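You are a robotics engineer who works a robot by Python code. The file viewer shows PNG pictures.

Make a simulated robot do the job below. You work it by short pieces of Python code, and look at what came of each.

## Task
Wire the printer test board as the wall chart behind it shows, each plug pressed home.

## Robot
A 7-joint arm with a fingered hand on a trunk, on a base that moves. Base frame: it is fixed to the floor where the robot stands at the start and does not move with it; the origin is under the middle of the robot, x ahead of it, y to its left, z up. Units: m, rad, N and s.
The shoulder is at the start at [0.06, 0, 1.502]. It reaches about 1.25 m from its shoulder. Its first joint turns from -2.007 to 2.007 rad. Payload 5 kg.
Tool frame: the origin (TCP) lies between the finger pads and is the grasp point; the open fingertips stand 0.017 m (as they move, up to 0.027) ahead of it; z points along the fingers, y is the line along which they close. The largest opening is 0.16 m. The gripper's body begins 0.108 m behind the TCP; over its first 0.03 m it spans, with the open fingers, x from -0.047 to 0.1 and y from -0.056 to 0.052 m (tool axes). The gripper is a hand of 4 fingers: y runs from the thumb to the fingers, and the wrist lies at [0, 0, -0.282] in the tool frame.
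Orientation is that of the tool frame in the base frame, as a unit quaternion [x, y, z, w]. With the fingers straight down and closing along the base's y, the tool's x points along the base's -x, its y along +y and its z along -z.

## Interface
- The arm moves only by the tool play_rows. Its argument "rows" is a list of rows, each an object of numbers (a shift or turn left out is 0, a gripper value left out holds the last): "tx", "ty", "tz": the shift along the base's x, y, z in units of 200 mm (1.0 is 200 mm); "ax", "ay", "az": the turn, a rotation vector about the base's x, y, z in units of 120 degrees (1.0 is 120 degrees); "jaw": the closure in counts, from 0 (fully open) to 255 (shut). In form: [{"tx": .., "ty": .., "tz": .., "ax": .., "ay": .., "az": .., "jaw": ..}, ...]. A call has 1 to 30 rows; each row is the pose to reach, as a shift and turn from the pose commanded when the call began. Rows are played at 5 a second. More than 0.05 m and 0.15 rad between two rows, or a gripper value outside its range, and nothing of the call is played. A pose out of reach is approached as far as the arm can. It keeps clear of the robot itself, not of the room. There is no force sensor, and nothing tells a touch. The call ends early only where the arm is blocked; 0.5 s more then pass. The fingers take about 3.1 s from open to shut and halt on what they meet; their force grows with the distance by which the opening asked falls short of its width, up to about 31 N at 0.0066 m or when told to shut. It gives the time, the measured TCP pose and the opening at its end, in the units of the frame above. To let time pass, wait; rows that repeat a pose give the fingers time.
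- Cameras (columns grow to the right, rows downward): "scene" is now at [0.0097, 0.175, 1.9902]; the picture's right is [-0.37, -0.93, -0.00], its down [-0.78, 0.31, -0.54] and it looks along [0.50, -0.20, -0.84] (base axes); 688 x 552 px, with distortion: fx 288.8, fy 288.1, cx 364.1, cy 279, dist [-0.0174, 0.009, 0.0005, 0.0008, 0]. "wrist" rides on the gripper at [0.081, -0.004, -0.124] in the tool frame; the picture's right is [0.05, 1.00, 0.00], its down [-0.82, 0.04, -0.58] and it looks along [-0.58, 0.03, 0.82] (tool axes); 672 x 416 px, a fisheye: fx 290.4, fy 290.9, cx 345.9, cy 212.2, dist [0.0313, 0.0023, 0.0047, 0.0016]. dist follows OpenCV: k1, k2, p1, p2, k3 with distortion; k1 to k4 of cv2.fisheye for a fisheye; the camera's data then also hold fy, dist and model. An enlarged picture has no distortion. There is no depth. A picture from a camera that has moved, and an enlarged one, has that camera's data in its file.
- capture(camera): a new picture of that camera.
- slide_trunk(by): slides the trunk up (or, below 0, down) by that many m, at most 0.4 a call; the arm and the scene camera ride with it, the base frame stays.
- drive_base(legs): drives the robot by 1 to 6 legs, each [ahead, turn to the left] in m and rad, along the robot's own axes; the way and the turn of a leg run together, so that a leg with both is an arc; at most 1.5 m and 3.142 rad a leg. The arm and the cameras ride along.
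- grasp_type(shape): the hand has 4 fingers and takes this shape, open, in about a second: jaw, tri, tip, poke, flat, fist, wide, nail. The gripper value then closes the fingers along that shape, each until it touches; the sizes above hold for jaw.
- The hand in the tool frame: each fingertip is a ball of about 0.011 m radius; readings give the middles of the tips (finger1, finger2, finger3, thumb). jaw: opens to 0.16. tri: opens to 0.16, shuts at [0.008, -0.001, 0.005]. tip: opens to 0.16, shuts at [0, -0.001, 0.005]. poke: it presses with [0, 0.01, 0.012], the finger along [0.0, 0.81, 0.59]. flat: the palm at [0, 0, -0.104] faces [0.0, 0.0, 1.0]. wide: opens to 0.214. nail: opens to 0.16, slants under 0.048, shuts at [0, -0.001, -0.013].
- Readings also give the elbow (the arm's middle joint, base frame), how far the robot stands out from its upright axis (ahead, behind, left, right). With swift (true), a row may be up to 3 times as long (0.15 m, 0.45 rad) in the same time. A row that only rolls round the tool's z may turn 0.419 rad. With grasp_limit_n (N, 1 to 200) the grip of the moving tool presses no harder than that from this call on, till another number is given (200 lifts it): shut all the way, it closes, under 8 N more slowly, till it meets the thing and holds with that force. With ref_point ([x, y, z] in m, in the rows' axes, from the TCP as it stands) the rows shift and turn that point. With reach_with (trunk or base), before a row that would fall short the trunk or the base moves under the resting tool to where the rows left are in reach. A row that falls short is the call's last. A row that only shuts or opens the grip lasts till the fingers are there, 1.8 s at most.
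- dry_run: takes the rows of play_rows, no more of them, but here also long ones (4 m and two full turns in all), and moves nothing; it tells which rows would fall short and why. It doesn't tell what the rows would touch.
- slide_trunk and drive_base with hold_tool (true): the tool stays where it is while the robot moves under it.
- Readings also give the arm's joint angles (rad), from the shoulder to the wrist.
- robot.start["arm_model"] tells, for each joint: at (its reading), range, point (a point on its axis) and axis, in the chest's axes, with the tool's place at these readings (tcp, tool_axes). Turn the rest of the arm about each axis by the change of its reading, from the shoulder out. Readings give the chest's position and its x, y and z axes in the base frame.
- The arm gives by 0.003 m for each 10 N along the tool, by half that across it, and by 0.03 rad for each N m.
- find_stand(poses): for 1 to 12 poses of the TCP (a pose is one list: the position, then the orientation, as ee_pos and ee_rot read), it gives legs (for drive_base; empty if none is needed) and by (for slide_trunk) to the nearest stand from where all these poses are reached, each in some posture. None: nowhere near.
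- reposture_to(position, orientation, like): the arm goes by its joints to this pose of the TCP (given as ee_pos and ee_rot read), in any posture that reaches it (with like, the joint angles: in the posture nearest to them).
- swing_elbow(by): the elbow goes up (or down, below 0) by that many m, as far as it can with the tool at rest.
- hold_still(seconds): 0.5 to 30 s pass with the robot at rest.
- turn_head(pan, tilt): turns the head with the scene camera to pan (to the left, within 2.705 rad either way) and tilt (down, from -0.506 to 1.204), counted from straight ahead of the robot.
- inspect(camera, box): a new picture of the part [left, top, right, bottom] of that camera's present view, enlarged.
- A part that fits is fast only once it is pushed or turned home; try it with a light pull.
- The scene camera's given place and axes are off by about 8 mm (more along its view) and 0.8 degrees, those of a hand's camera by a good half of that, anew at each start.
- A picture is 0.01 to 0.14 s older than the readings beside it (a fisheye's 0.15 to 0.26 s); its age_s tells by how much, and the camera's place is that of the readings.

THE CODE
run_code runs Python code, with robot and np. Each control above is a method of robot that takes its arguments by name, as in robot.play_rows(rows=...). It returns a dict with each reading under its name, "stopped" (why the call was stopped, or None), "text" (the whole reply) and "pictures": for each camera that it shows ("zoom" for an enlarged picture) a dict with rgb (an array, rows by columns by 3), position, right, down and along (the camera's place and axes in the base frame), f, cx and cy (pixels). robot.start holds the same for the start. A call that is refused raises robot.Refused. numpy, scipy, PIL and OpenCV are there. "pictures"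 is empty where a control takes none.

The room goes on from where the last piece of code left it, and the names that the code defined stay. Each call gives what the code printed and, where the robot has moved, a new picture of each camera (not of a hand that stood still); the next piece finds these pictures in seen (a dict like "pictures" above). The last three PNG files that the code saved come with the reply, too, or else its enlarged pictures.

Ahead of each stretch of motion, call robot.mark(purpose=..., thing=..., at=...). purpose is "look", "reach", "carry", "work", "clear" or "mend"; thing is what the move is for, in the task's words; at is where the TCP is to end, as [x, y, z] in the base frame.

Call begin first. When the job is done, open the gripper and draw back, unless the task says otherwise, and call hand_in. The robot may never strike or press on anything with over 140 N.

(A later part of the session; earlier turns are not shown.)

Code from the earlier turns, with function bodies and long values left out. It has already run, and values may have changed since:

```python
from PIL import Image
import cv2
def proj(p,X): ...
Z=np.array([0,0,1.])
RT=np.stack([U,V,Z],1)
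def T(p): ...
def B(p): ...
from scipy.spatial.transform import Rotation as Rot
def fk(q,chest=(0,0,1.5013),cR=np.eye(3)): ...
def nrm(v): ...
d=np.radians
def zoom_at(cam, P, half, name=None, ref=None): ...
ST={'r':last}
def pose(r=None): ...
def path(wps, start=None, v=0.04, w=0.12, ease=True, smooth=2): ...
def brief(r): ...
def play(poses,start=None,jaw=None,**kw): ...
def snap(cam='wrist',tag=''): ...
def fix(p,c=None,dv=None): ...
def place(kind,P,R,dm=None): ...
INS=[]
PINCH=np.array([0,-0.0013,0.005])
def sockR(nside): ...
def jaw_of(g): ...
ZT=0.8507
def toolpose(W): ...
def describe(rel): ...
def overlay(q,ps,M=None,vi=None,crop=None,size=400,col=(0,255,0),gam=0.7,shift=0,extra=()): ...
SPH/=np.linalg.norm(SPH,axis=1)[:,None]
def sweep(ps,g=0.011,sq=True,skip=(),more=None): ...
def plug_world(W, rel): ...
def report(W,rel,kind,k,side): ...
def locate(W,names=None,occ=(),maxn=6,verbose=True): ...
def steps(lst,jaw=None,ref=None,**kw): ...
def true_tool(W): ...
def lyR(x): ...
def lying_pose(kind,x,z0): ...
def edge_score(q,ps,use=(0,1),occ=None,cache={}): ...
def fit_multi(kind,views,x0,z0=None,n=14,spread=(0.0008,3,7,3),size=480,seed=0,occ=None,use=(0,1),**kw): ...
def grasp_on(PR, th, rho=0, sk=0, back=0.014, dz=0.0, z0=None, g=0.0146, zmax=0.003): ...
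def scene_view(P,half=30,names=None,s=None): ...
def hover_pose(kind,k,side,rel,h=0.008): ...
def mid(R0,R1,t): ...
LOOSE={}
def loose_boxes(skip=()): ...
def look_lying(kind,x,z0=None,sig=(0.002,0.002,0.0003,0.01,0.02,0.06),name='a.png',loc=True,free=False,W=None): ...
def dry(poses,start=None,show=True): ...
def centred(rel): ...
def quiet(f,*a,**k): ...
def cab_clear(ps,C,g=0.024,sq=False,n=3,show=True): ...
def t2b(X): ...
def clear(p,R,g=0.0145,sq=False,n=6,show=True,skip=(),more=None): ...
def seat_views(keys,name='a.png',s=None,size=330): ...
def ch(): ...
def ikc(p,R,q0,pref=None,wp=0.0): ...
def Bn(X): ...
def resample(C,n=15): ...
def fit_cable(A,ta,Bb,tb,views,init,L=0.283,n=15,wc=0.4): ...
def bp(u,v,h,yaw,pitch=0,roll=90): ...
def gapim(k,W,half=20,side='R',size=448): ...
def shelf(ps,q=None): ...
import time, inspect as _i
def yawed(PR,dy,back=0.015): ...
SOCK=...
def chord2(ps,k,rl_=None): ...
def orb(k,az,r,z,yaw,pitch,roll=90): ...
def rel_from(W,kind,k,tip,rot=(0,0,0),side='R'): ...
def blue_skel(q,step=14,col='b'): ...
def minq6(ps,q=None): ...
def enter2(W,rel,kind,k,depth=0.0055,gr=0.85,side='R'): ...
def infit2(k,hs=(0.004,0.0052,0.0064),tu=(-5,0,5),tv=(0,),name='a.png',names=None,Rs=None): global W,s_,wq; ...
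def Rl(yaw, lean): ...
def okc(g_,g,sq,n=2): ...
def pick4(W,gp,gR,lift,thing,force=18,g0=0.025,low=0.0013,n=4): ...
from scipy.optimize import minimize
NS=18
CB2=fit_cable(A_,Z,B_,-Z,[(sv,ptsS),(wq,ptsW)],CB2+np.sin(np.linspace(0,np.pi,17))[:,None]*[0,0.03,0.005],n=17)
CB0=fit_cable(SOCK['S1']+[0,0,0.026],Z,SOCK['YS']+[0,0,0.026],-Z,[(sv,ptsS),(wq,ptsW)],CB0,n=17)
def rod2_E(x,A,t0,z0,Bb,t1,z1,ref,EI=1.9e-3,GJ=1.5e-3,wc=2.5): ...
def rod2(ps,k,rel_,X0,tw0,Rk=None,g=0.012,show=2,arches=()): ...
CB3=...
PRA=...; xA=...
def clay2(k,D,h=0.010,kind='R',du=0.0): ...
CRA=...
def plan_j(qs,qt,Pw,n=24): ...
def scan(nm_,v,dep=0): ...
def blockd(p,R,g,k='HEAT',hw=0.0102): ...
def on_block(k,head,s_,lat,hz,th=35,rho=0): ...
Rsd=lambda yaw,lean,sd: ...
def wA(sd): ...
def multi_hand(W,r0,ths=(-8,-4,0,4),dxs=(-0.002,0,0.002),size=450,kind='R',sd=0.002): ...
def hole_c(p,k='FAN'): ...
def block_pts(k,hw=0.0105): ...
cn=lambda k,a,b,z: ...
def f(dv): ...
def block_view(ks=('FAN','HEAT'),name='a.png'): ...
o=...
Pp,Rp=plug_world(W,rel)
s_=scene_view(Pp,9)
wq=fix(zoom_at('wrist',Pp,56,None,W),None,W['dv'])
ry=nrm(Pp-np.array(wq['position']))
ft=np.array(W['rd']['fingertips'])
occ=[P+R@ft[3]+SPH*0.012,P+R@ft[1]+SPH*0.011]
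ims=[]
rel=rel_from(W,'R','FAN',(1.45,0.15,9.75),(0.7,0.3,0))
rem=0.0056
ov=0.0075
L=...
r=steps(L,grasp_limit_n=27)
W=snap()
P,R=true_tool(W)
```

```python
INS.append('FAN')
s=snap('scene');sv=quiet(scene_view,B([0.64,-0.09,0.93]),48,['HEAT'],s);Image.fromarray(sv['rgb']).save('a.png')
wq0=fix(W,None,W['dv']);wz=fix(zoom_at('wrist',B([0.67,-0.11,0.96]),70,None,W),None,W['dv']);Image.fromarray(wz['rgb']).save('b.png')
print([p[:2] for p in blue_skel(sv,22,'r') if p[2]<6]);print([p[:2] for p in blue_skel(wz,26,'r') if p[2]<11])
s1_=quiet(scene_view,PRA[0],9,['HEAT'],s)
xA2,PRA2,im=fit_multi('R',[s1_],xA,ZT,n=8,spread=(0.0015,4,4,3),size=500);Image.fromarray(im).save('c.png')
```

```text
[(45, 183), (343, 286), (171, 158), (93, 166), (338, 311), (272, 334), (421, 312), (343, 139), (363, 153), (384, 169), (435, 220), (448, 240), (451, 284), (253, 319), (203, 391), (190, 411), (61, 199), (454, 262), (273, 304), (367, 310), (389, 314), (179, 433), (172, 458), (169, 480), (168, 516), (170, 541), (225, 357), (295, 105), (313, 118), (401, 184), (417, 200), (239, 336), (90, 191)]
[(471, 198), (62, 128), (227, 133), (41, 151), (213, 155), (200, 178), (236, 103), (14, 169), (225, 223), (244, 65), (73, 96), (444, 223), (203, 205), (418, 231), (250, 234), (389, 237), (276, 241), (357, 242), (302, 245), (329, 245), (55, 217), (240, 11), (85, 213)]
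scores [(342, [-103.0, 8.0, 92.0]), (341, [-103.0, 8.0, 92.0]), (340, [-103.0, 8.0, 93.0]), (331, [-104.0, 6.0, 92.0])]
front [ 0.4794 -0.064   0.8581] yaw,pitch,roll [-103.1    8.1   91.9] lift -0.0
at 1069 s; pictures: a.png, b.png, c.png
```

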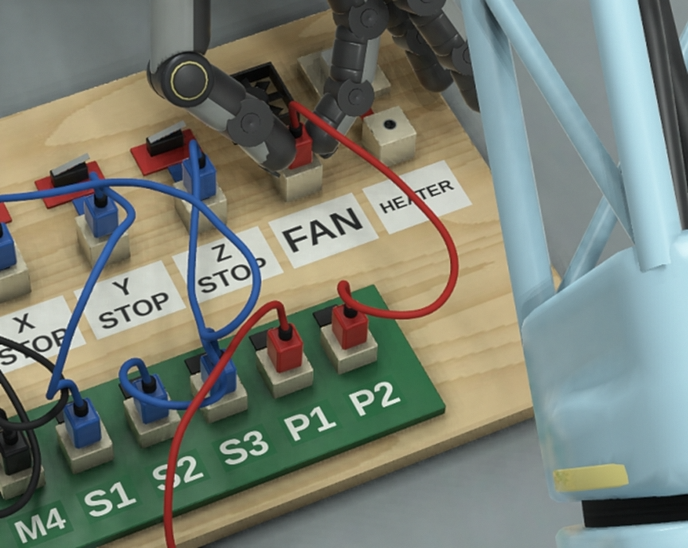

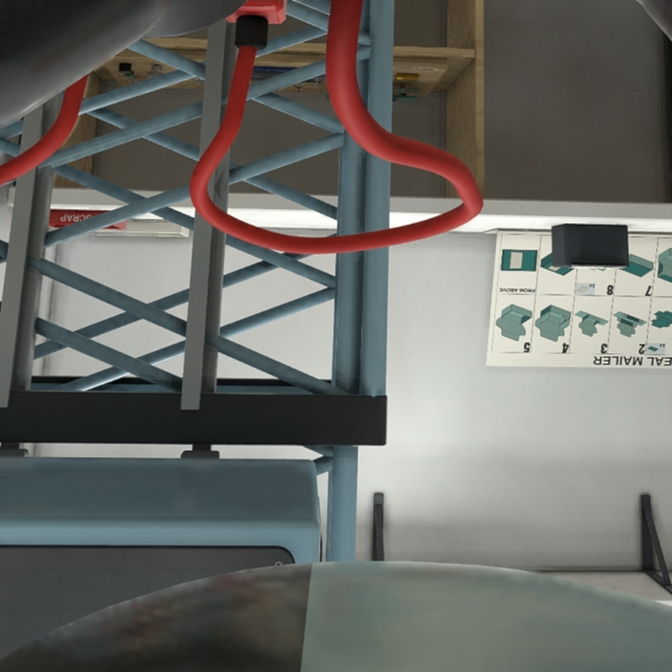

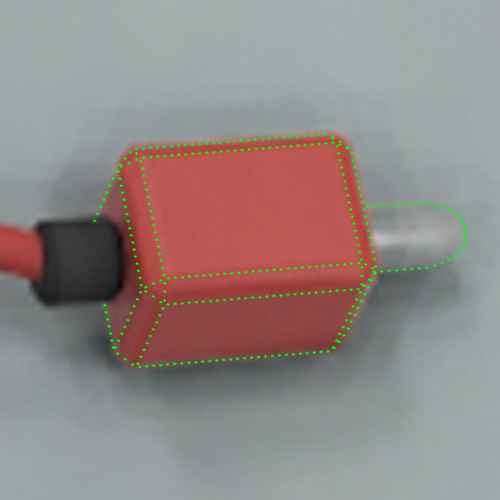

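```python
ptsS=[(343,286),(350,300),(367,310),(389,314),(421,312),(451,284),(454,262),(448,240),(435,220),(417,200),(401,184),(384,169),(363,153),(343,139),(313,118),(295,105)]
ptsW=[(244,65),(236,103),(227,133),(213,155),(200,178),(203,205),(225,223),(250,234),(276,241),(302,245),(329,245),(357,242),(389,237),(418,231),(444,223),(471,198),(455,170),(420,155),(380,143),(350,110),(342,60)]
init=[SOCK['P2']+[0,0,0.026],[0.62,-0.085,0.955],[0.605,-0.11,0.98],[0.63,-0.14,0.985],[0.68,-0.14,0.97],[0.73,-0.118,0.955],SOCK['FAN']+[0,0,0.026]]
CRB=fit_cable(SOCK['P2']+[0,0,0.026],Z,SOCK['FAN']+[0,0,0.026],-Z,[(sv,ptsS),(wz,ptsW)],init,n=17);print(np.round(CRB,3))
im=sv['rgb'].copy();im2=wz['rgb'].copy()
for q,i_ in((sv,im),(wz,im2)):
    for pt in proj(q,Bn(CRB)): cv2.circle(i_,tuple(pt.astype(int).tolist()),3,(0,255,0),-1)
Image.fromarray(np.hstack([im,cv2.resize(im2,(548,548))])).save('a.png')
```

```text
cost 36.6
[[ 0.632 -0.091  0.913]
 [ 0.629 -0.086  0.93 ]
 [ 0.619 -0.082  0.944]
 [ 0.603 -0.088  0.95 ]
 [ 0.594 -0.102  0.954]
 [ 0.595 -0.12   0.953]
 [ 0.607 -0.132  0.953]
 [ 0.624 -0.136  0.957]
 [ 0.642 -0.134  0.957]
 [ 0.659 -0.13   0.956]
 [ 0.677 -0.129  0.952]
 [ 0.693 -0.131  0.947]
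 [ 0.708 -0.12   0.945]
 [ 0.722 -0.12   0.955]
 [ 0.731 -0.111  0.942]
 [ 0.744 -0.108  0.93 ]
 [ 0.75  -0.111  0.913]]
at 1069 s; pictures: a.png
```

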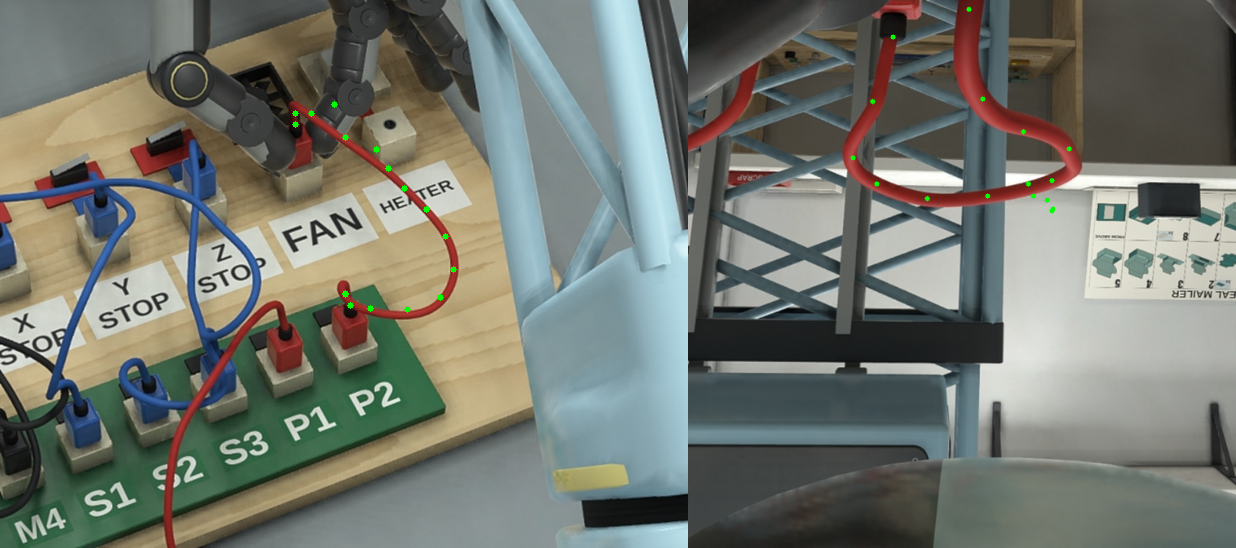

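```python
init=[SOCK['P2']+[0,0,0.026],[0.622,-0.083,0.942],[0.595,-0.095,0.954],[0.59,-0.125,0.953],[0.625,-0.14,0.945],[0.68,-0.135,0.945],[0.73,-0.115,0.942],SOCK['FAN']+[0,0,0.026]]
fc=[fit_cable(SOCK['P2']+[0,0,0.026],Z,SOCK['FAN']+[0,0,0.026],-Z,[(sv,ptsS),(wz,ptsW)],init,n=17,L=L_) for L_ in(0.26,0.27,0.283)]
for c in fc: print(np.round(c[::2],3).tolist())
CRB=fc[1]
xA=xA2;PRA=lying_pose('R',xA,ZT);LOOSE['RA']=('R',xA)
for dy in(4,10,14):
    PV=yawed(PRA,dy,0.015);g_=quiet(grasp_on,PV,d(33),d(-2.5),0,back=0.015,g=0.0142);lb={}
    print(dy,np.round(T(g_[0]),4),np.round(np.degrees(np.arcsin(-g_[1][2,2]))),okc((g_[0]-Z*0.001,g_[1]),0.022,False,2),okc((g_[0]-Z*0.001,g_[1]),0.011,True,2),[sorted(cab_clear([g_],C_,0.022,show=False))[0][::2] for C_ in(CRA,CRB,CB0)])
```

```text
cost 29.3
cost 17.5
cost 14.1
[[0.632, -0.091, 0.913], [0.62, -0.082, 0.943], [0.597, -0.099, 0.953], [0.607, -0.129, 0.951], [0.638, -0.138, 0.948], [0.67, -0.133, 0.945], [0.701, -0.122, 0.943], [0.731, -0.109, 0.939], [0.75, -0.111, 0.913]]
[[0.632, -0.091, 0.913], [0.621, -0.082, 0.943], [0.595, -0.098, 0.953], [0.604, -0.129, 0.951], [0.636, -0.139, 0.948], [0.669, -0.134, 0.945], [0.701, -0.123, 0.943], [0.732, -0.109, 0.94], [0.75, -0.111, 0.913]]
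[[0.632, -0.091, 0.913], [0.622, -0.081, 0.944], [0.593, -0.096, 0.953], [0.601, -0.128, 0.951], [0.633, -0.141, 0.943], [0.667, -0.136, 0.942], [0.7, -0.123, 0.943], [0.733, -0.11, 0.941], [0.75, -0.111, 0.913]]
4 [ 0.482  -0.0459  0.8666] 41.0 [(9.2, 'f3pip', 'table'), (23.4, 'thpip', 'board')] [(9.8, 'f3m', 'table'), (25.2, 'thpip', 'board')] [(np.float64(8.0), 'body'), (np.float64(80.1), 'thpip'), (np.float64(59.4), 'body')]
10 [ 0.4816 -0.046   0.8666] 41.0 [(13.1, 'f3pip', 'table'), (25.5, 'thpip', 'board')] [(14.3, 'f3pip', 'table'), (27.6, 'thpip', 'board')] [(np.float64(9.1), 'thtip'), (np.float64(86.0), 'thpip'), (np.float64(73.3), 'body')]
14 [ 0.4814 -0.0461  0.8666] 41.0 [(16.3, 'f3pip', 'table'), (27.2, 'thpip', 'board')] [(17.7, 'f3pip', 'table'), (29.5, 'thpip', 'board')] [(np.float64(8.4), 'thtip'), (np.float64(90.1), 'thpip'), (np.float64(81.9), 'body')]
at 1069 s; pictures: none, as the robot has not moved
```

```python
CRB=fc[2]
def equil(X0,A,Bb,t1,tw,EI,GJ):
    Xr=resample(np.array(X0),NS+1);x=np.diff(Xr,axis=0);x=(x/np.linalg.norm(x,axis=1)[:,None]).ravel();z0=T(sockR('R')[:,2]);z1=nrm(z0-t1*(z0@t1));ref=d(tw)
    a=rod2_E(x,A,Z,z0,Bb,t1,z1,ref)[2];z1=Rot.from_rotvec(t1*(ref-a)).as_matrix()@z1
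    for it in range(4):
        x=minimize(lambda y:rod2_E(y,A,Z,z0,Bb,t1,z1,ref,EI,GJ)[:2],x,jac=True,method='L-BFGS-B',options=dict(maxiter=400,ftol=1e-13,gtol=1e-6)).x;_,_,ref,X,F=rod2_E(x,A,Z,z0,Bb,t1,z1,ref,EI,GJ)
    return X,np.degrees(ref),np.sqrt(((X-Xr)**2).sum(1).mean())
A_=SOCK['P2']+[0,0,0.026];B_=SOCK['FAN']+[0,0,0.026];A1=SOCK['P1']+[0,0,0.026]
for EI in(0.3e-3,0.6e-3,1.0e-3,1.9e-3):
    print(EI,[(tw,round(equil(CRB,A_,B_,-Z,tw,EI,EI*0.8)[2]*1000)) for tw in(-100,0,100,200,300)],[(tw,round(equil(CRA,A1,T(PRA[0]-PRA[1][:,0]*0.026),T(PRA[1][:,0]),tw,EI,EI*0.8)[2]*1000)) for tw in(-60,0,60)])
```

```text
0.0003 [(-100, 59), (0, 53), (100, 49), (200, 50), (300, 76)] [(-60, 37), (0, 36), (60, 35)]
0.0006 [(-100, 44), (0, 49), (100, 30), (200, 37), (300, 86)] [(-60, 33), (0, 34), (60, 34)]
0.001 [(-100, 65), (0, 65), (100, 65), (200, 24), (300, 63)] [(-60, 12), (0, 13), (60, 15)]
0.0019 [(-100, 65), (0, 65), (100, 65), (200, 65), (300, 65)] [(-60, 7), (0, 6), (60, 6)]
at 1069 s; pictures: none, as the robot has not moved
```

```python
for EI in(1.0e-3,1.4e-3,1.9e-3):
    for gr in(1.3,2.0,3.0):
        o_=[equil(CRB,A_,B_,-Z,tw,EI,EI*gr) for tw in(50,90,130,170)]
        print(EI,gr,[(round(a[1]),round(a[2]*1000)) for a in o_])
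```

```text
0.001 1.3 [(33, 65), (171, 25), (145, 19), (114, 25)]
0.001 2.0 [(105, 21), (90, 20), (74, 25), (57, 32)]
0.001 3.0 [(62, 19), (53, 23), (44, 29), (28, 35)]
0.0014 1.3 [(33, 65), (70, 65), (212, 27), (157, 17)]
0.0014 2.0 [(32, 65), (117, 17), (93, 19), (70, 28)]
0.0014 3.0 [(79, 17), (65, 18), (53, 25), (33, 32)]
0.0019 1.3 [(33, 65), (70, 65), (107, 65), (210, 19)]
0.0019 2.0 [(32, 65), (142, 21), (110, 16), (81, 24)]
0.0019 3.0 [(91, 19), (75, 15), (59, 22), (37, 30)]
at 1069 s; pictures: none, as the robot has not moved
```

```python
src=_i.getsource(rod2).replace('def rod2(','def rod3(').replace('arches=())','arches=(),EI=1.7e-3,GJ=3.8e-3)').replace('z1,ref)','z1,ref,EI,GJ)');exec(src,globals())
PV=yawed(PRA,8,0.015);gp,gR=grasp_on(PV,d(32),d(-2.5),0,back=0.015,g=0.0142);rl=(gR.T@(PV[0]-gp),gR.T@PV[1]);describe(rl)
qg,e,el=ikc(gp,gR,[0,1.0,0.2,2.45,1.6,-1.1,2.0]);print(np.round(qg,2),e,el)
hv=hover_pose('R','HEAT','R',rl,0.012)
lift=[(gp+Z*0.004,gR),(gp+Z*0.018+B([0,-0.003,0]),gR),bp(0.484,-0.075,0.048,-95,12)]
def wH(r,z): return [orb('P1',198,0.15,0.95,-97,28),orb('P1',218,r,z-0.03,-92,42),orb('P1',245,r,z,-78,50),orb('P1',272,r,z+0.005,-55,55),orb('P1',296,r+0.008,z,-28,62),orb('P1',313,0.165,0.985,-6,77),bp(0.752,-0.167,0.088,1,87),hv]
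for r_,z_ in((0.15,1.025),(0.165,1.0)):
    ps=path(wH(r_,z_),lift[-1],v=0.03,w=0.12);al=lift+ps;Q=minq6(al,qg);print(len(al),'chord',chord2(al,'P1').max(),'q6',Q[:,5].max().round(2),'q4',Q[:,3].max().round(2),'err',Q[:,7].max().round(4),np.round(Q[-1],2))
    shelf(al);sweep(al[3:],0.011,True);[cab_clear(al,C_,0.011,True,1) for C_ in(CRB,CB0,CB3,CB2)]
    out=rod3([(gp,gR)]+al,'P1',rl,CRA,0,arches=(CRB,CB3),show=2);print(np.round(out[-1][::2],3).tolist())
```

```text
pinch over axis mm 3.1, finger3 over table mm -18.7, hand elevation 40
 theta 32.0 rho 87.5 skew 0.0  pinch in plug mm [-15.1   3.2  -0.3] tip in tool [11.28 -0.86 29.06]
[-0.1   1.    0.35  2.4   1.74 -1.1   2.03] 6.778625609258384e-07 [0.5899 0.0619 1.4863]
27 chord 0.191 q6 -0.47 q4 2.57 err 0.0045 [ 0.74  1.21  0.87  1.44  2.33 -1.51 -1.22  0.  ]
  shelf (with 5 cm for brackets) 0.054  left wall 0.080
  min clearance [((20.4, 'thd', 'bootFAN'), 23), ((25.8, 'thd', 'bootFAN'), 22), ((38.5, 'thtip', 'bootFAN'), 21)]
  cable [(np.float64(19.2), 26, 'thdip', [0.747, -0.108, 0.931])]
  cable [(np.float64(65.5), 2, 'body', [0.616, 0.067, 0.978])]
  cable [(np.float64(55.6), 3, 'thpip', [0.614, -0.026, 0.964])]
  cable [(np.float64(44.0), 2, 'thp', [0.595, 0.008, 0.967])]
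0 [ 0.481 -0.064  0.858] twist -1 F/W 0.3 hand 5 thp top [ 0.601 -0.01   0.958] over [None, -34]
2 [ 0.481 -0.067  0.876] twist 5 F/W 0.3 hand 12 thp top [ 0.605 -0.01   0.962] over [None, -33]
4 [ 0.484 -0.079  0.909] twist 19 F/W 0.4 hand 19 thd top [0.593 0.01  0.974] over [None, -31]
6 [ 0.488 -0.101  0.95 ] twist 55 F/W 0.5 hand 19 f2dip top [0.574 0.006 1.003] over [None, -20]
8 [ 0.506 -0.137  0.987] twist 97 F/W 0.5 hand 19 thd top [ 0.56  -0.038  1.042] over [None, 20]
10 [ 0.54  -0.175  1.015] twist 125 F/W 0.5 hand 18 thd top [ 0.569 -0.101  1.072] over [None, None]
12 [ 0.583 -0.197  1.027] twist 134 F/W 0.4 hand 17 thd top [ 0.608 -0.127  1.083] over [132, None]
14 [ 0.622 -0.205  1.03 ] twist 139 F/W 0.5 hand 16 thd top [ 0.629 -0.147  1.086] over [142, None]
16 [ 0.655 -0.204  1.029] twist 141 F/W 0.5 hand 16 thd top [ 0.657 -0.149  1.086] over [138, None]
18 [ 0.686 -0.2    1.027] twist 144 F/W 0.5 hand 14 thpip top [ 0.682 -0.148  1.084] over [129, None]
20 [ 0.712 -0.193  1.021] twist 145 F/W 0.6 hand 11 thpip top [ 0.706 -0.145  1.078] over [116, None]
22 [ 0.734 -0.182  1.   ] twist 138 F/W 0.5 hand 4 thpip top [ 0.733 -0.139  1.063] over [102, None]
24 [ 0.749 -0.171  0.965] twist 130 F/W 0.4 hand -6 thpip top [ 0.757 -0.135  1.034] over [None, None]
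26 [ 0.752 -0.167  0.918] twist 134 F/W 0.4 hand -5 thpip top [ 0.774 -0.126  0.994] over [None, None]
27 [ 0.752 -0.167  0.909] twist 137 F/W 0.4 hand -3 thpip top [ 0.775 -0.127  0.987] over [None, None]
[[0.631, -0.055, 0.913], [0.643, -0.061, 0.941], [0.67, -0.07, 0.954], [0.701, -0.075, 0.957], [0.732, -0.078, 0.961], [0.759, -0.088, 0.972], [0.774, -0.112, 0.985], [0.771, -0.142, 0.985], [0.758, -0.163, 0.965], [0.752, -0.167, 0.935]]
27 chord 0.19 q6 -0.42 q4 2.57 err 0.0057 [ 0.74  1.22  0.89  1.44  2.31 -1.52 -1.21  0.  ]
  shelf (with 5 cm for brackets) 0.058  left wall 0.080
  min clearance [((20.4, 'thd', 'bootFAN'), 23), ((25.8, 'thd', 'bootFAN'), 22), ((38.4, 'thtip', 'bootFAN'), 21)]
  cable [(np.float64(19.2), 26, 'thdip', [0.747, -0.108, 0.931])]
  cable [(np.float64(65.5), 2, 'body', [0.616, 0.067, 0.978])]
  cable [(np.float64(55.2), 3, 'thpip', [0.614, -0.026, 0.964])]
  cable [(np.float64(44.0), 2, 'thp', [0.595, 0.008, 0.967])]
0 [ 0.481 -0.064  0.858] twist -1 F/W 0.3 hand 5 thp top [ 0.601 -0.01   0.958] over [None, -34]
2 [ 0.481 -0.067  0.876] twist 5 F/W 0.3 hand 12 thp top [ 0.605 -0.01   0.962] over [None, -33]
4 [ 0.484 -0.077  0.911] twist 19 F/W 0.4 hand 19 thd top [0.594 0.01  0.975] over [None, -31]
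6 [ 0.488 -0.101  0.95 ] twist 55 F/W 0.5 hand 19 f2dip top [0.574 0.006 1.003] over [None, -20]
8 [ 0.499 -0.15   0.968] twist 98 F/W 0.5 hand 19 f2dip top [ 0.558 -0.038  1.027] over [None, None]
10 [ 0.532 -0.19   0.991] twist 132 F/W 0.5 hand 19 thd top [ 0.56  -0.099  1.053] over [None, None]
12 [ 0.578 -0.211  1.002] twist 144 F/W 0.5 hand 18 thd top [ 0.604 -0.128  1.067] over [116, None]
14 [ 0.621 -0.22   1.005] twist 147 F/W 0.4 hand 17 thd top [ 0.631 -0.152  1.07 ] over [125, None]
16 [ 0.659 -0.218  1.004] twist 148 F/W 0.4 hand 17 thd top [ 0.663 -0.153  1.069] over [115, None]
18 [ 0.692 -0.214  1.002] twist 150 F/W 0.5 hand 14 thpip top [ 0.685 -0.166  1.065] over [100, None]
20 [ 0.718 -0.205  0.998] twist 150 F/W 0.5 hand 10 thpip top [ 0.711 -0.16   1.062] over [92, None]
22 [ 0.736 -0.185  0.991] twist 139 F/W 0.5 hand 2 thpip top [ 0.734 -0.144  1.056] over [96, None]
24 [ 0.749 -0.17   0.967] twist 130 F/W 0.4 hand -6 thpip top [ 0.757 -0.135  1.035] over [None, None]
26 [ 0.752 -0.167  0.918] twist 134 F/W 0.4 hand -5 thpip top [ 0.774 -0.126  0.994] over [None, None]
27 [ 0.752 -0.167  0.909] twist 137 F/W 0.4 hand -3 thpip top [ 0.775 -0.127  0.987] over [None, None]
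[[0.631, -0.055, 0.913], [0.643, -0.061, 0.941], [0.67, -0.07, 0.954], [0.701, -0.075, 0.957], [0.732, -0.078, 0.961], [0.759, -0.088, 0.972], [0.774, -0.112, 0.985], [0.771, -0.142, 0.985], [0.758, -0.163, 0.965], [0.752, -0.167, 0.935]]
at 1069 s; pictures: none, as the robot has not moved
```

```python
p0,R0=pose();c_,cR_=ch();bt=-R0[:,2];lb=loose_boxes()
f=lambda t:(p0+bt*0.05*t+(Z*0.016)*t**1.2,R0)
ps0=[f(0),f(0.02),f(0.14),f(0.45),f(0.9)]
pre=(gp+Z*0.02,gR);cabs=(CRA,CRB,CB0,CB2,CB3)
for S in[(B([0.76,-0.17,1.03]),Rsd(-25,12,0)),(B([0.72,-0.2,1.04]),Rsd(-45,2,0))]:
    ps1=path([(B([0.785,-0.125,0.995]),Rsd(-5,28,0)),S],ps0[-1]);qs=minq6(ps0+ps1)[-1,:7];print('S',np.round(qs,2));shelf(ps1)
    for E in[(B([0.55,-0.19,0.97]),Rl(-90,-22)),(B([0.55,-0.17,0.98]),Rl(-95,-28)),(B([0.57,-0.2,0.99]),Rl(-85,-12))]:
        qq,e,el=ikc(*E,[0.4,0.55,0.2,2.5,1.2,-0.5,1.9]);o=[]
        for t in np.linspace(0,1,13):
            p,R,pts=fk(qs+(qq-qs)*t,c_,cR_);o.append((clear(p,R,0.025,False,show=False,more=lb)[0],round(p[2],3),min(min(cab_clear([(p,R)],C_,0.025,show=False))[0] for C_ in cabs)))
        print('  ',np.round(qq,2),round(e,4),'min z',min(a[1] for a in o),min(a[0] for a in o),min(a[2] for a in o))
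        ps2=path([(B([0.505,-0.10,0.93]),mid(E[1],gR,0.7)),pre],E);Q=minq6(ps2,qq);print('     then',np.round(Q[-1],2),Q[:,3].max().round(2),Q[:,7].max().round(4),[min(cab_clear(ps2,C_,0.025,show=False))[0] for C_ in cabs])
```

```text
S [ 0.39  0.68  0.13  1.72 -0.06  0.95  1.77]
  shelf (with 5 cm for brackets) 0.009  left wall 0.360
   [ 0.53  0.51  0.35  2.45  1.75 -0.55  1.11] 0.0 min z 0.968 (47.1, 'f3tip', 'bootP2') -6.5
     then [-0.09  0.96  0.37  2.42  1.77 -1.11  2.    0.  ] 2.52 0.0 [np.float64(18.2), np.float64(13.9), np.float64(62.1), np.float64(38.3), np.float64(44.2)]
   [ 0.44  0.53  0.37  2.44  1.81 -0.7   1.24] 0.0 min z 0.974 (28.4, 'f3tip', 'bootP2') 2.3
     then [-0.09  0.96  0.37  2.42  1.77 -1.11  2.    0.  ] 2.5 0.0 [np.float64(18.2), np.float64(13.9), np.float64(60.6), np.float64(36.3), np.float64(43.5)]
   [ 0.93  0.53  0.67  2.38  1.97 -0.56  0.67] 0.0 min z 0.99 (71.8, 'f3tip', 'bootFAN') 45.3
     then [ 0.07  1.02  0.52  2.42  1.71 -1.26  2.02  0.  ] 2.53 0.0 [np.float64(18.2), np.float64(16.5), np.float64(64.4), np.float64(39.6), np.float64(45.2)]
S [ 0.38  0.54  0.03  1.94 -0.    0.7   2.02]
  shelf (with 5 cm for brackets) 0.009  left wall 0.361
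   [ 0.53  0.51  0.35  2.45  1.75 -0.55  1.11] 0.0 min z 0.97 (67.1, 'f3tip', 'bootP2') 11.0
     then [-0.09  0.96  0.37  2.42  1.77 -1.11  2.    0.  ] 2.52 0.0 [np.float64(18.2), np.float64(13.9), np.float64(62.1), np.float64(38.3), np.float64(44.2)]
   [ 0.44  0.53  0.37  2.44  1.81 -0.7   1.24] 0.0 min z 0.978 (45.6, 'f3tip', 'bootP2') -6.5
     then [-0.09  0.96  0.37  2.42  1.77 -1.11  2.    0.  ] 2.5 0.0 [np.float64(18.2), np.float64(13.9), np.float64(60.6), np.float64(36.3), np.float64(43.5)]
   [ 0.93  0.53  0.67  2.38  1.97 -0.56  0.67] 0.0 min z 0.99 (97.7, 'f3tip', 'board') 51.7
     then [ 0.07  1.02  0.52  2.42  1.71 -1.26  2.02  0.  ] 2.53 0.0 [np.float64(18.2), np.float64(16.5), np.float64(64.4), np.float64(39.6), np.float64(45.2)]
at 1069 s; pictures: none, as the robot has not moved
```

```python
S=(B([0.735,-0.19,1.025]),Rsd(-38,4,0));E=(B([0.57,-0.2,0.99]),Rl(-85,-12))
ps1=path([(B([0.785,-0.122,0.985]),Rsd(-3,27,0)),(B([0.768,-0.155,1.015]),Rsd(-18,15,0)),S],ps0[-1]);al=ps0+ps1;st=(p0+Z*0.0012,R0)
shelf(al);sweep(al[3:],0.021,False);[cab_clear(al[3:],C_,0.021,False,1) for C_ in(CRB,CB2)]
Q=minq6(al);qs=Q[-1,:7];print(np.round(Q[-1],2),Q[:,5].min())
if dry(al,st):
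    robot.mark(purpose='clear',thing='red plug in FAN',at=list(S[0]))
    r=play(al,st,[jaw_of(0.02)]*4+[jaw_of(0.024)]*(len(al)-4))
    W=snap();locate(W,['HEAT']);Image.fromarray(np.hstack([gapim(k,W,13,size=420) for k in('FAN','ZS')])).save('a.png')
    sv=quiet(scene_view,B([0.66,-0.09,0.93]),45,['HEAT']);Image.fromarray(sv['rgb']).save('b.png');seat_views(['ZS','FAN','P2','P1'],'c.png')
    c_,cR_=ch();qs=np.array(r['joint angles']);qq,e,el=ikc(*E,[0.8,0.53,0.55,2.38,1.8,-0.55,0.85]);o=[]
    for t in np.linspace(0,1,13):
        p,R,pts=fk(qs+(qq-qs)*t,c_,cR_);o.append((clear(p,R,0.025,False,show=False,more=lb)[0],round(p[2],3),min(min(cab_clear([(p,R)],C_,0.025,show=False))[0] for C_ in cabs)))
    print('  ',np.round(qq,2),round(e,4),'min z',min(a[1] for a in o),min(a[0] for a in o),min(a[2] for a in o))
```

```text
shelf (with 5 cm for brackets) 0.017  left wall 0.356
  min clearance [((9.4, 'thtip', 'bootFAN'), 0), ((31.9, 'wj', 'backwall'), 1), ((38.0, 'wj', 'backwall'), 2)]
  cable [(np.float64(8.3), 0, 'thtip', [0.75, -0.109, 0.925])]
  cable [(np.float64(20.0), 0, 'thdip', [0.747, -0.052, 0.927])]
[ 0.38  0.59  0.07  1.88 -0.02  0.73  1.93  0.  ] 0.7305661881335136
t 1072.6 stop None uvz [ 0.7336 -0.1904  1.0255] gap 0.0234 q [0.389, 0.593, 0.077, 1.887, -0.024, 0.724, 1.932] elbow [ 0.44 -0.12  1.64] chest z 1.253
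 err mm [-1.4 -0.4  0.5] rot [ 0.0031 -0.0084 -0.0016]
cam  HEAT:25/0.08 dv [-1.93  0.6  -0.41 -0.54 -2.07 -0.83] sd [0.5  0.58 0.92]
   [ 0.9   0.52  0.65  2.38  1.98 -0.54  0.66] 0.0 min z 0.99 (89.0, 'f2tip', 'bootFAN') 49.2
at 1073 s; pictures: scene, wrist, a.png, b.png, c.png
```

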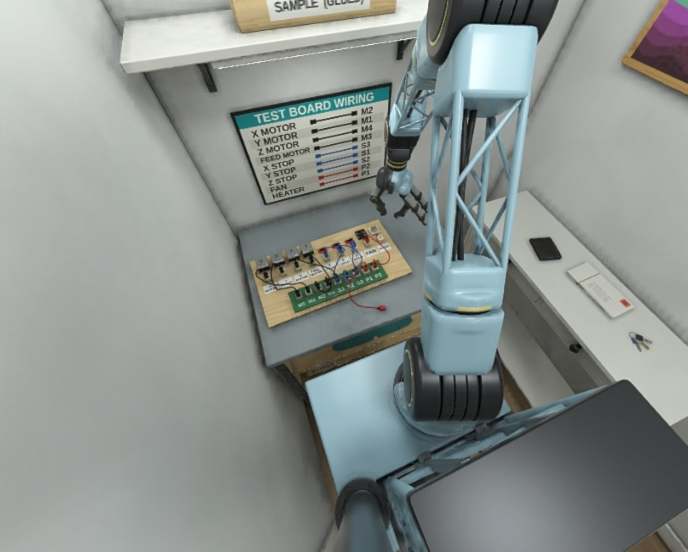

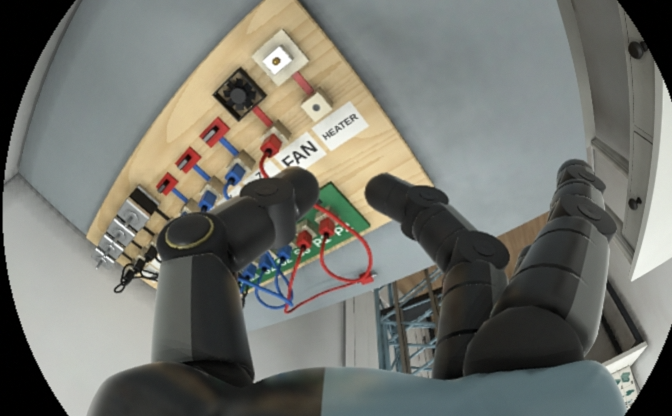

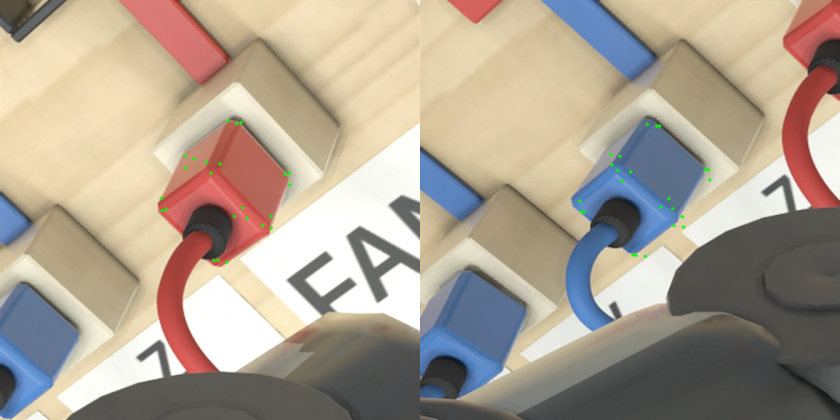

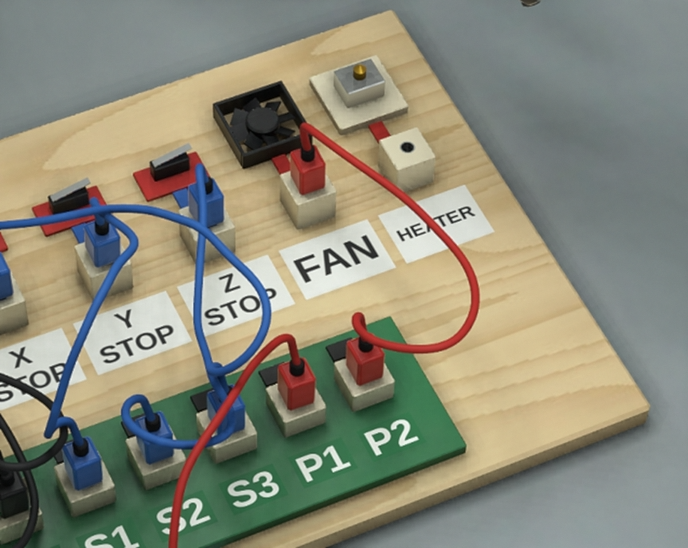

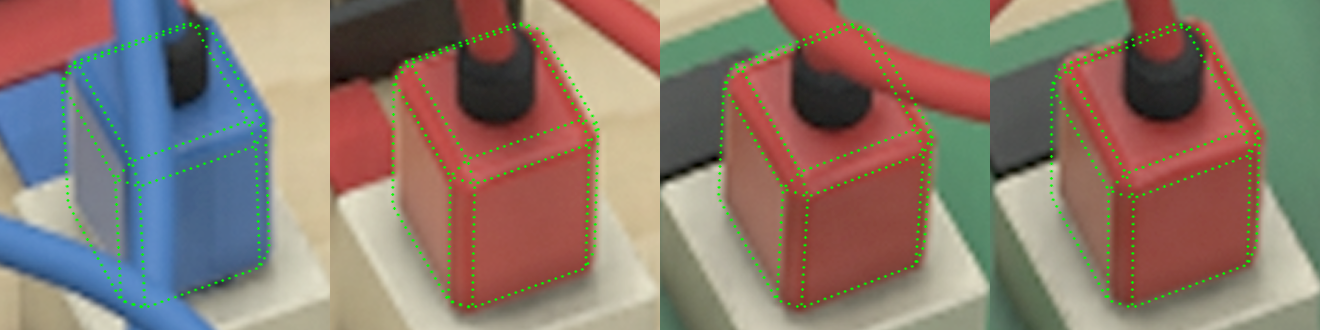

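```python
ps2=path([(B([0.515,-0.155,0.955]),mid(E[1],gR,0.45)),(B([0.486,-0.085,0.912]),mid(E[1],gR,0.88)),pre],E);ps2+=[pre];Q=minq6(ps2,qq);print(np.round(Q[-1],2),Q[:,3].max().round(3),Q[:,7].max().round(4),[min(cab_clear(ps2,C_,0.024,show=False))[0] for C_ in cabs]);sweep(ps2,0.024,False,more=lb)
if Q[:,7].max()<0.0005:
    robot.mark(purpose='reach',thing='free plug of the red lead from P1',at=list(gp))
    r=robot.reposture_to(position=[float(x) for x in E[0]],orientation=[float(x) for x in Rot.from_matrix(E[1]).as_quat()],like=[float(x) for x in qq]);ST['r']=r;brief(r)
    Q=minq6(ps2)
    if r['joint angles'][5]<-0.3 and Q[:,5].max()<-0.3 and dry(ps2,E):
        r=play(ps2,E,jaw_of(0.024))
        W,xA3,PRA3=look_lying('R',xA,loc=False,sig=(0.0015,0.0015,0.0003,0.03,0.04,0.04))
```

```text
[ 0.07  1.02  0.53  2.42  1.71 -1.26  2.03  0.  ] 2.557 0.0 [np.float64(18.3), np.float64(20.3), np.float64(66.6), np.float64(46.5), np.float64(57.1)]
  min clearance [((7.7, 'f2tip', 'RA'), 8), ((7.7, 'f2tip', 'RA'), 9), ((11.9, 'f2tip', 'RA'), 7)]
t 1077.5 stop None uvz [ 0.5707 -0.2004  0.9896] gap 0.0236 q [0.881, 0.515, 0.621, 2.381, 1.991, -0.531, 0.646] elbow [ 0.35 -0.2   1.67] chest z 1.2532
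t 1079.6 stop None uvz [ 0.4799 -0.0456  0.8838] gap 0.0236 q [0.03, 1.009, 0.49, 2.419, 1.723, -1.229, 2.019] elbow [0.6  0.01 1.48] chest z 1.2523
 err mm [-1.9  0.4 -2.7] rot [-0.0017  0.0043  0.004 ]
search 0.69 (next 0.57) [ -4.    1.4   0.4 -27.4  -0.8  -3.6]
search 0.75 (next -) [ 0.   0.   0.2 -2.3  0.5  1.7]
plug front [ 0.4791 -0.0602  0.8561] yaw,pitch,roll [-103.1    8.2   90.2] lift mm -1.8
at 1080 s; pictures: scene, wrist, a.png
```

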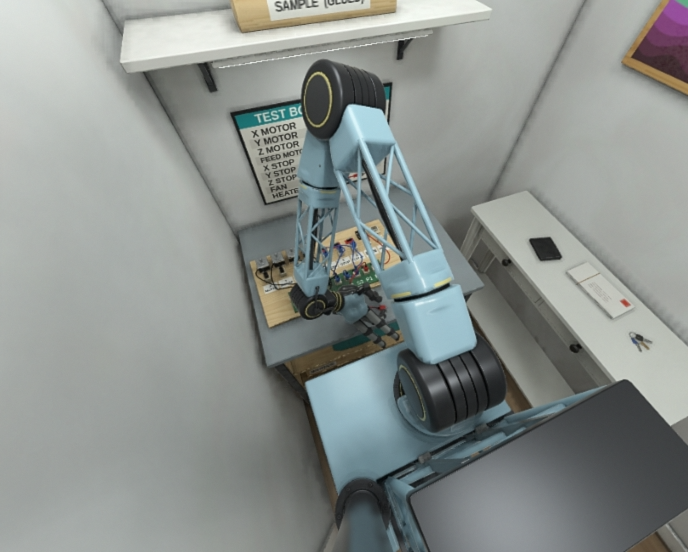

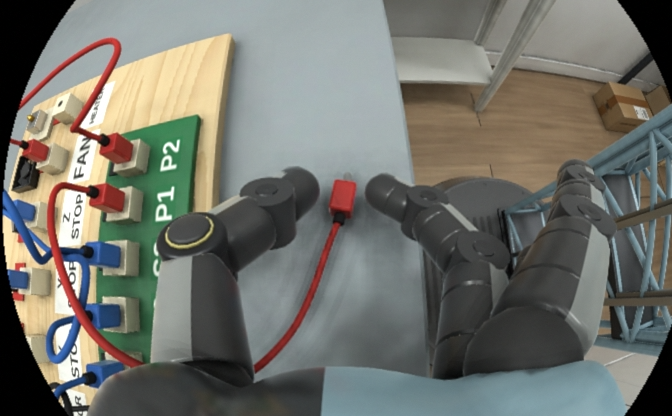

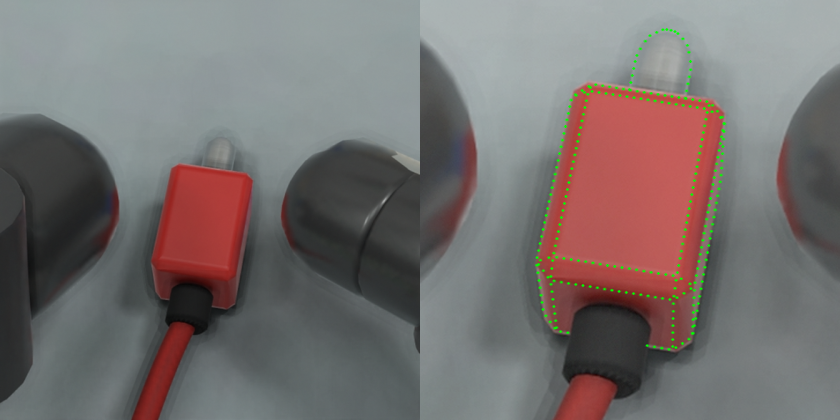

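```python
dzr=-0.0022;P,R=toolpose(W);ry=nrm(PRA3[0]-np.array(W['position']));Pq=PRA3[0]+ry*(0.8581+dzr-PRA3[0][2])/ry[2]
PV=yawed((Pq,lyR([0,0,0,d(-103.1),d(8.2),d(90)])),7,0.0148);gp,gR=grasp_on(PV,d(32),d(-2.8),0,back=0.0148,g=0.0142,z0=ZT+dzr);rl=(gR.T@(PV[0]-gp),gR.T@PV[1])
print(np.round(T(gp-P)*1000,1),okc((gp-Z*(dzr+0.0015),gR),0.022,False,2))
lift=[(gp+Z*0.004,gR),(gp+Z*0.018+B([0,-0.002,0]),gR),(gp+Z*0.032+B([0.001,-0.006,0]),gR)]
r=pick4(W,gp,gR,lift+[lift[-1]],'red lead, plug for HEATER',g0=0.022,low=0.0018);ft=np.array(r['fingertips']);print(ft,ft[1,1]-ft[3,1])
W=snap();o=multi_hand(W,centred(rl),ths=(-4,0,4),dxs=(-0.002,0,0.002));Image.fromarray(np.hstack([o[0][2],cv2.resize(W['z']['rgb'],(450,450),interpolation=cv2.INTER_AREA)])).save('a.png')
```

```text
pinch over axis mm 2.7, finger3 over table mm -18.0, hand elevation 40
[  1.7   1.5 -21.2] [(2.1, 'f2tip', 'RA'), (2.1, 'thtip', 'RA')]
t 1082.5 stop None uvz [ 0.4848 -0.0499  0.8957] gap 0.0131 q [0.056, 0.97, 0.496, 2.416, 1.761, -1.213, 1.957] elbow [ 0.58 -0.    1.5 ] chest z 1.2522
 err mm [ 2.2 -1.5 -0.2] rot [ 0.0043 -0.002  -0.005 ]
[[ 0.0293  0.1013  0.0037]
 [ 0.0007  0.0151  0.0059]
 [-0.03    0.1047  0.0022]
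 [ 0.     -0.0178  0.0038]] 0.0329
416 theta 31.1 rho 88.9 skew -0.6  pinch in plug mm [-17.5   4.1  -0.3] tip in tool [11.37 -0.66 31.78]
415 theta 31.7 rho 89.1 skew -0.4  pinch in plug mm [-17.9   4.8  -0.3] tip in tool [11.26 -0.68 32.34]
408 theta 32.1 rho 89.0 skew -0.5  pinch in plug mm [-18.2   5.5  -0.3] tip in tool [11.07 -0.66 32.93]
408 theta 32.1 rho 89.0 skew -0.5  pinch in plug mm [-18.3   5.5  -0.3] tip in tool [11.06 -0.66 32.96]
at 1082 s; pictures: scene, wrist, a.png
```

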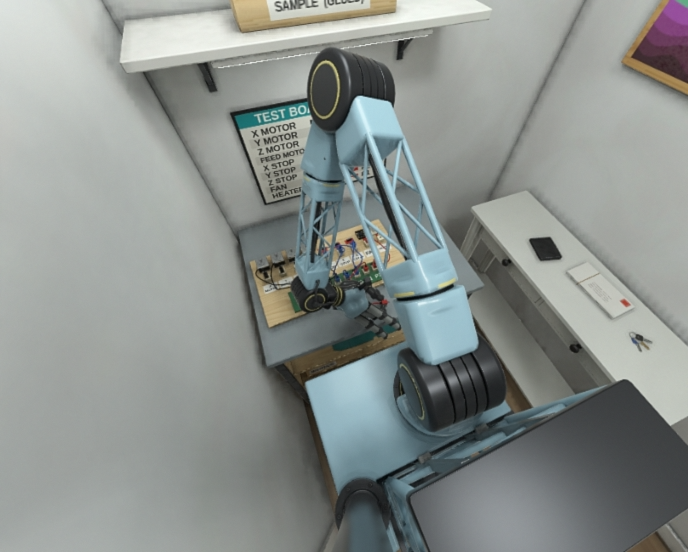

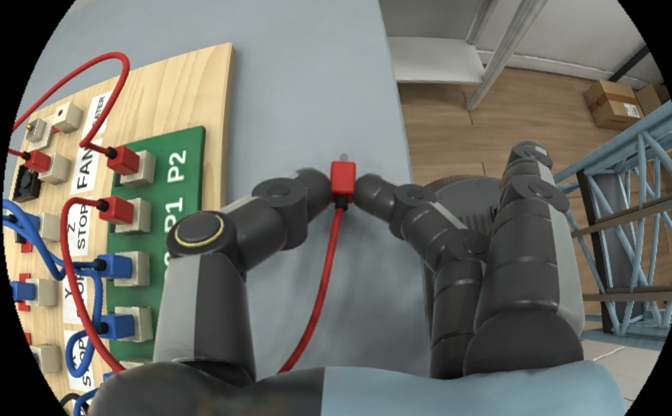

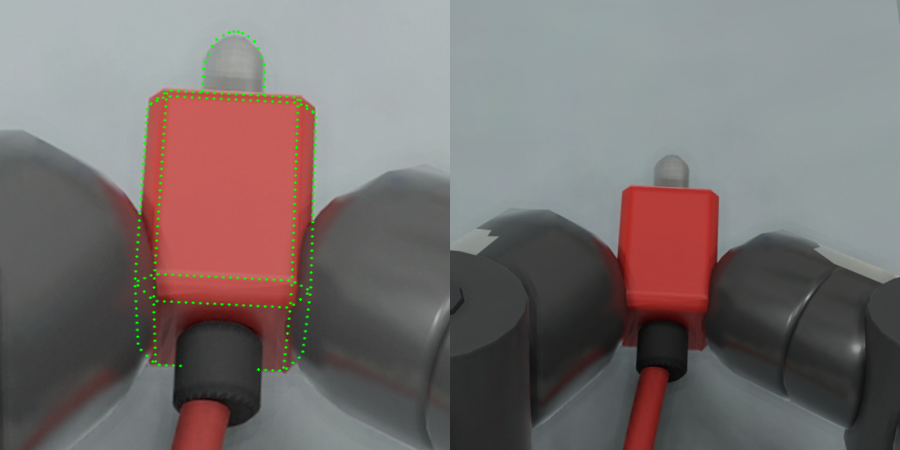

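```python
del LOOSE['RA']
r0=o[0][1];cam=np.array([0.081,-0.004,-0.124]);rl=rel=(r0[0]-nrm(r0[0]-cam)*0.0004,r0[1]);describe(rl)
st=(ST['cmd'][0]+B([0.0019,-0.0004,0.0027]),ST['cmd'][1]);hv=hover_pose('R','HEAT','R',rl,0.012)
print(np.round(T(st[0]+st[1]@rl[0]),3),np.round(np.degrees(Rot.from_matrix(RT.T@st[1]@rl[1]).as_euler('ZYX'))))
w=[orb('P1',196,0.152,0.935,-103,17),orb('P1',218,0.162,0.975,-102,31),orb('P1',244,0.165,1.0,-86,44),orb('P1',272,0.165,1.005,-58,53),orb('P1',296,0.17,1.0,-29,62),orb('P1',313,0.168,0.98,-6,77),bp(0.752,-0.167,0.088,1,87),hv]
al=path(w,st,v=0.03,w=0.12);al+=[hv];Q=minq6(al);print(len(al),'chord',chord2(al,'P1').max(),'q6',Q[:,5].max().round(2),'q4',Q[:,3].max().round(2),'err',Q[:,7].max().round(4),np.round(Q[-1],2))
shelf(al);sweep(al[1:],0.011,True);[cab_clear(al,C_,0.011,True,1) for C_ in(CRB,CB0,CB3,CB2)];print(dry(al,st))
out=rod3([st]+al,'P1',rl,CRA,8,arches=(CRB,),show=3)
clear(*hover_pose('R','HEAT','R',rl,-0.0135),0.009,True,n=8);
```

```text
theta 31.1 rho 88.9 skew -0.6  pinch in plug mm [-17.3   3.8  -0.3] tip in tool [11.56 -0.66 31.42]
[ 0.484 -0.069  0.889] [-97.   9.  92.]
26 chord 0.187 q6 -0.56 q4 2.52 err 0.0 [ 0.77  1.24  0.95  1.45  2.26 -1.54 -1.21  0.  ]
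  shelf (with 5 cm for brackets) 0.072  left wall 0.157
  min clearance [((21.7, 'thd', 'bootFAN'), 23), ((21.7, 'thd', 'bootFAN'), 24), ((27.3, 'thtip', 'bootFAN'), 22)]
  cable [(np.float64(20.0), 24, 'thdip', [0.747, -0.108, 0.931])]
  cable [(np.float64(59.3), 0, 'body', [0.615, 0.068, 0.974])]
  cable [(np.float64(51.8), 1, 'thpip', [0.614, -0.03, 0.971])]
  cable [(np.float64(40.8), 0, 'thp', [0.595, 0.008, 0.967])]
True
0 [ 0.484 -0.069  0.889] twist 15 F/W 0.4 hand 15 thp top [0.601 0.003 0.965] over [None]
3 [ 0.487 -0.107  0.944] twist 55 F/W 0.5 hand 18 f2dip top [0.587 0.008 0.99 ] over [None]
6 [ 0.515 -0.172  0.984] twist 124 F/W 0.5 hand 18 f2dip top [ 0.553 -0.055  1.031] over [None]
9 [ 0.573 -0.209  1.002] twist 152 F/W 0.5 hand 17 thd top [ 0.601 -0.122  1.065] over [113]
12 [ 0.627 -0.221  1.005] twist 151 F/W 0.4 hand 16 thd top [ 0.639 -0.152  1.069] over [122]
15 [ 0.675 -0.215  1.003] twist 149 F/W 0.4 hand 11 thpip top [ 0.673 -0.165  1.066] over [100]
18 [ 0.716 -0.203  0.998] twist 149 F/W 0.5 hand 5 thpip top [ 0.712 -0.159  1.061] over [86]
21 [ 0.744 -0.179  0.981] twist 138 F/W 0.5 hand -3 thpip top [ 0.748 -0.141  1.046] over [95]
24 [ 0.752 -0.167  0.918] twist 132 F/W 0.4 hand -13 thpip top [ 0.776 -0.125  0.992] over [None]
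26 [ 0.752 -0.167  0.909] twist 135 F/W 0.4 hand -10 thpip top [ 0.777 -0.127  0.984] over [None]
   [(2.9, 'thtip', 'HEAT'), (3.0, 'f2tip', 'HEAT'), (10.8, 'thdip', 'plugFAN'), (11.2, 'thdip', 'bootFAN'), (18.3, 'thd', 'FAN'), (22.5, 'thtip', 'board'), (22.7, 'f2tip', 'board'), (23.5, 'f1tip', 'table')]
at 1082 s; pictures: scene, wrist
```

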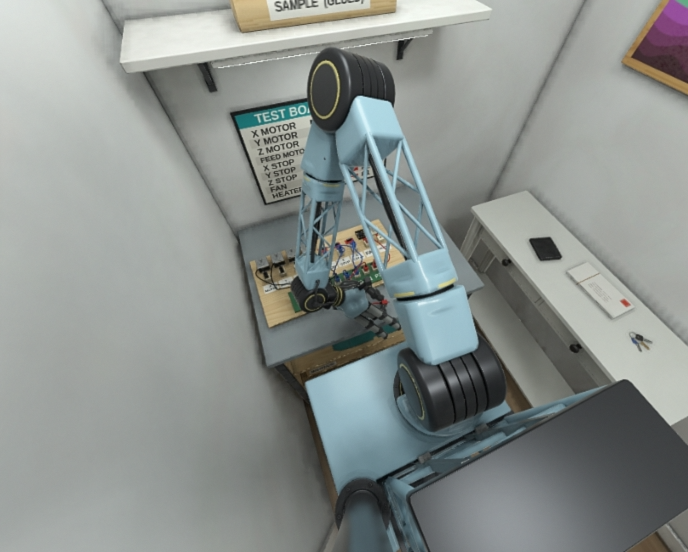

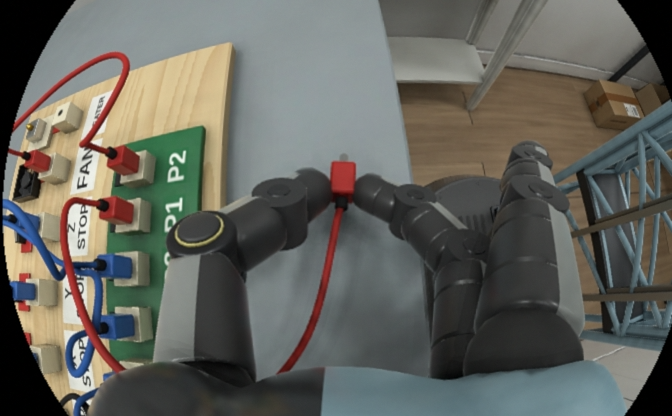

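```python
psa=path(w[:4],st,v=0.03,w=0.12);psb=path(w[4:],psa[-1],v=0.03,w=0.12);psb+=[hv]
if dry(psa+psb,st):
    robot.mark(purpose='carry',thing='red lead plug to HEATER',at=list(hover_pose('R','HEAT','R',rl,0.0)[0]))
    r=play(psa,st,255);ft=np.array(r['fingertips']);print(ft[1,1]-ft[3,1])
    W=snap();sv=quiet(scene_view,B([0.62,-0.11,0.97]),45,['HEAT']);Image.fromarray(sv['rgb']).save('b.png')
    o=multi_hand(W,rl,ths=(0,),dxs=(-0.001,0.001));Image.fromarray(o[0][2]).save('a.png')
```

```text
t 1085.7 stop None uvz [ 0.6315 -0.2145  1.0238] gap 0.013 q [1.159, 0.616, 0.913, 2.224, 2.175, -0.648, -0.08] elbow [ 0.31 -0.27  1.64] chest z 1.2526
 err mm [ 0.  -0.7 -2.2] rot [ 0.005   0.001  -0.0024]
0.0323
425 theta 31.2 rho 89.9 skew -0.1  pinch in plug mm [-17.    3.7  -0.7] tip in tool [11.49 -0.58 31.09]
408 theta 33.0 rho 89.7 skew 0.2  pinch in plug mm [-18.    5.7  -0.8] tip in tool [11.17 -0.59 32.7 ]
at 1086 s; pictures: scene, wrist, b.png, a.png
```

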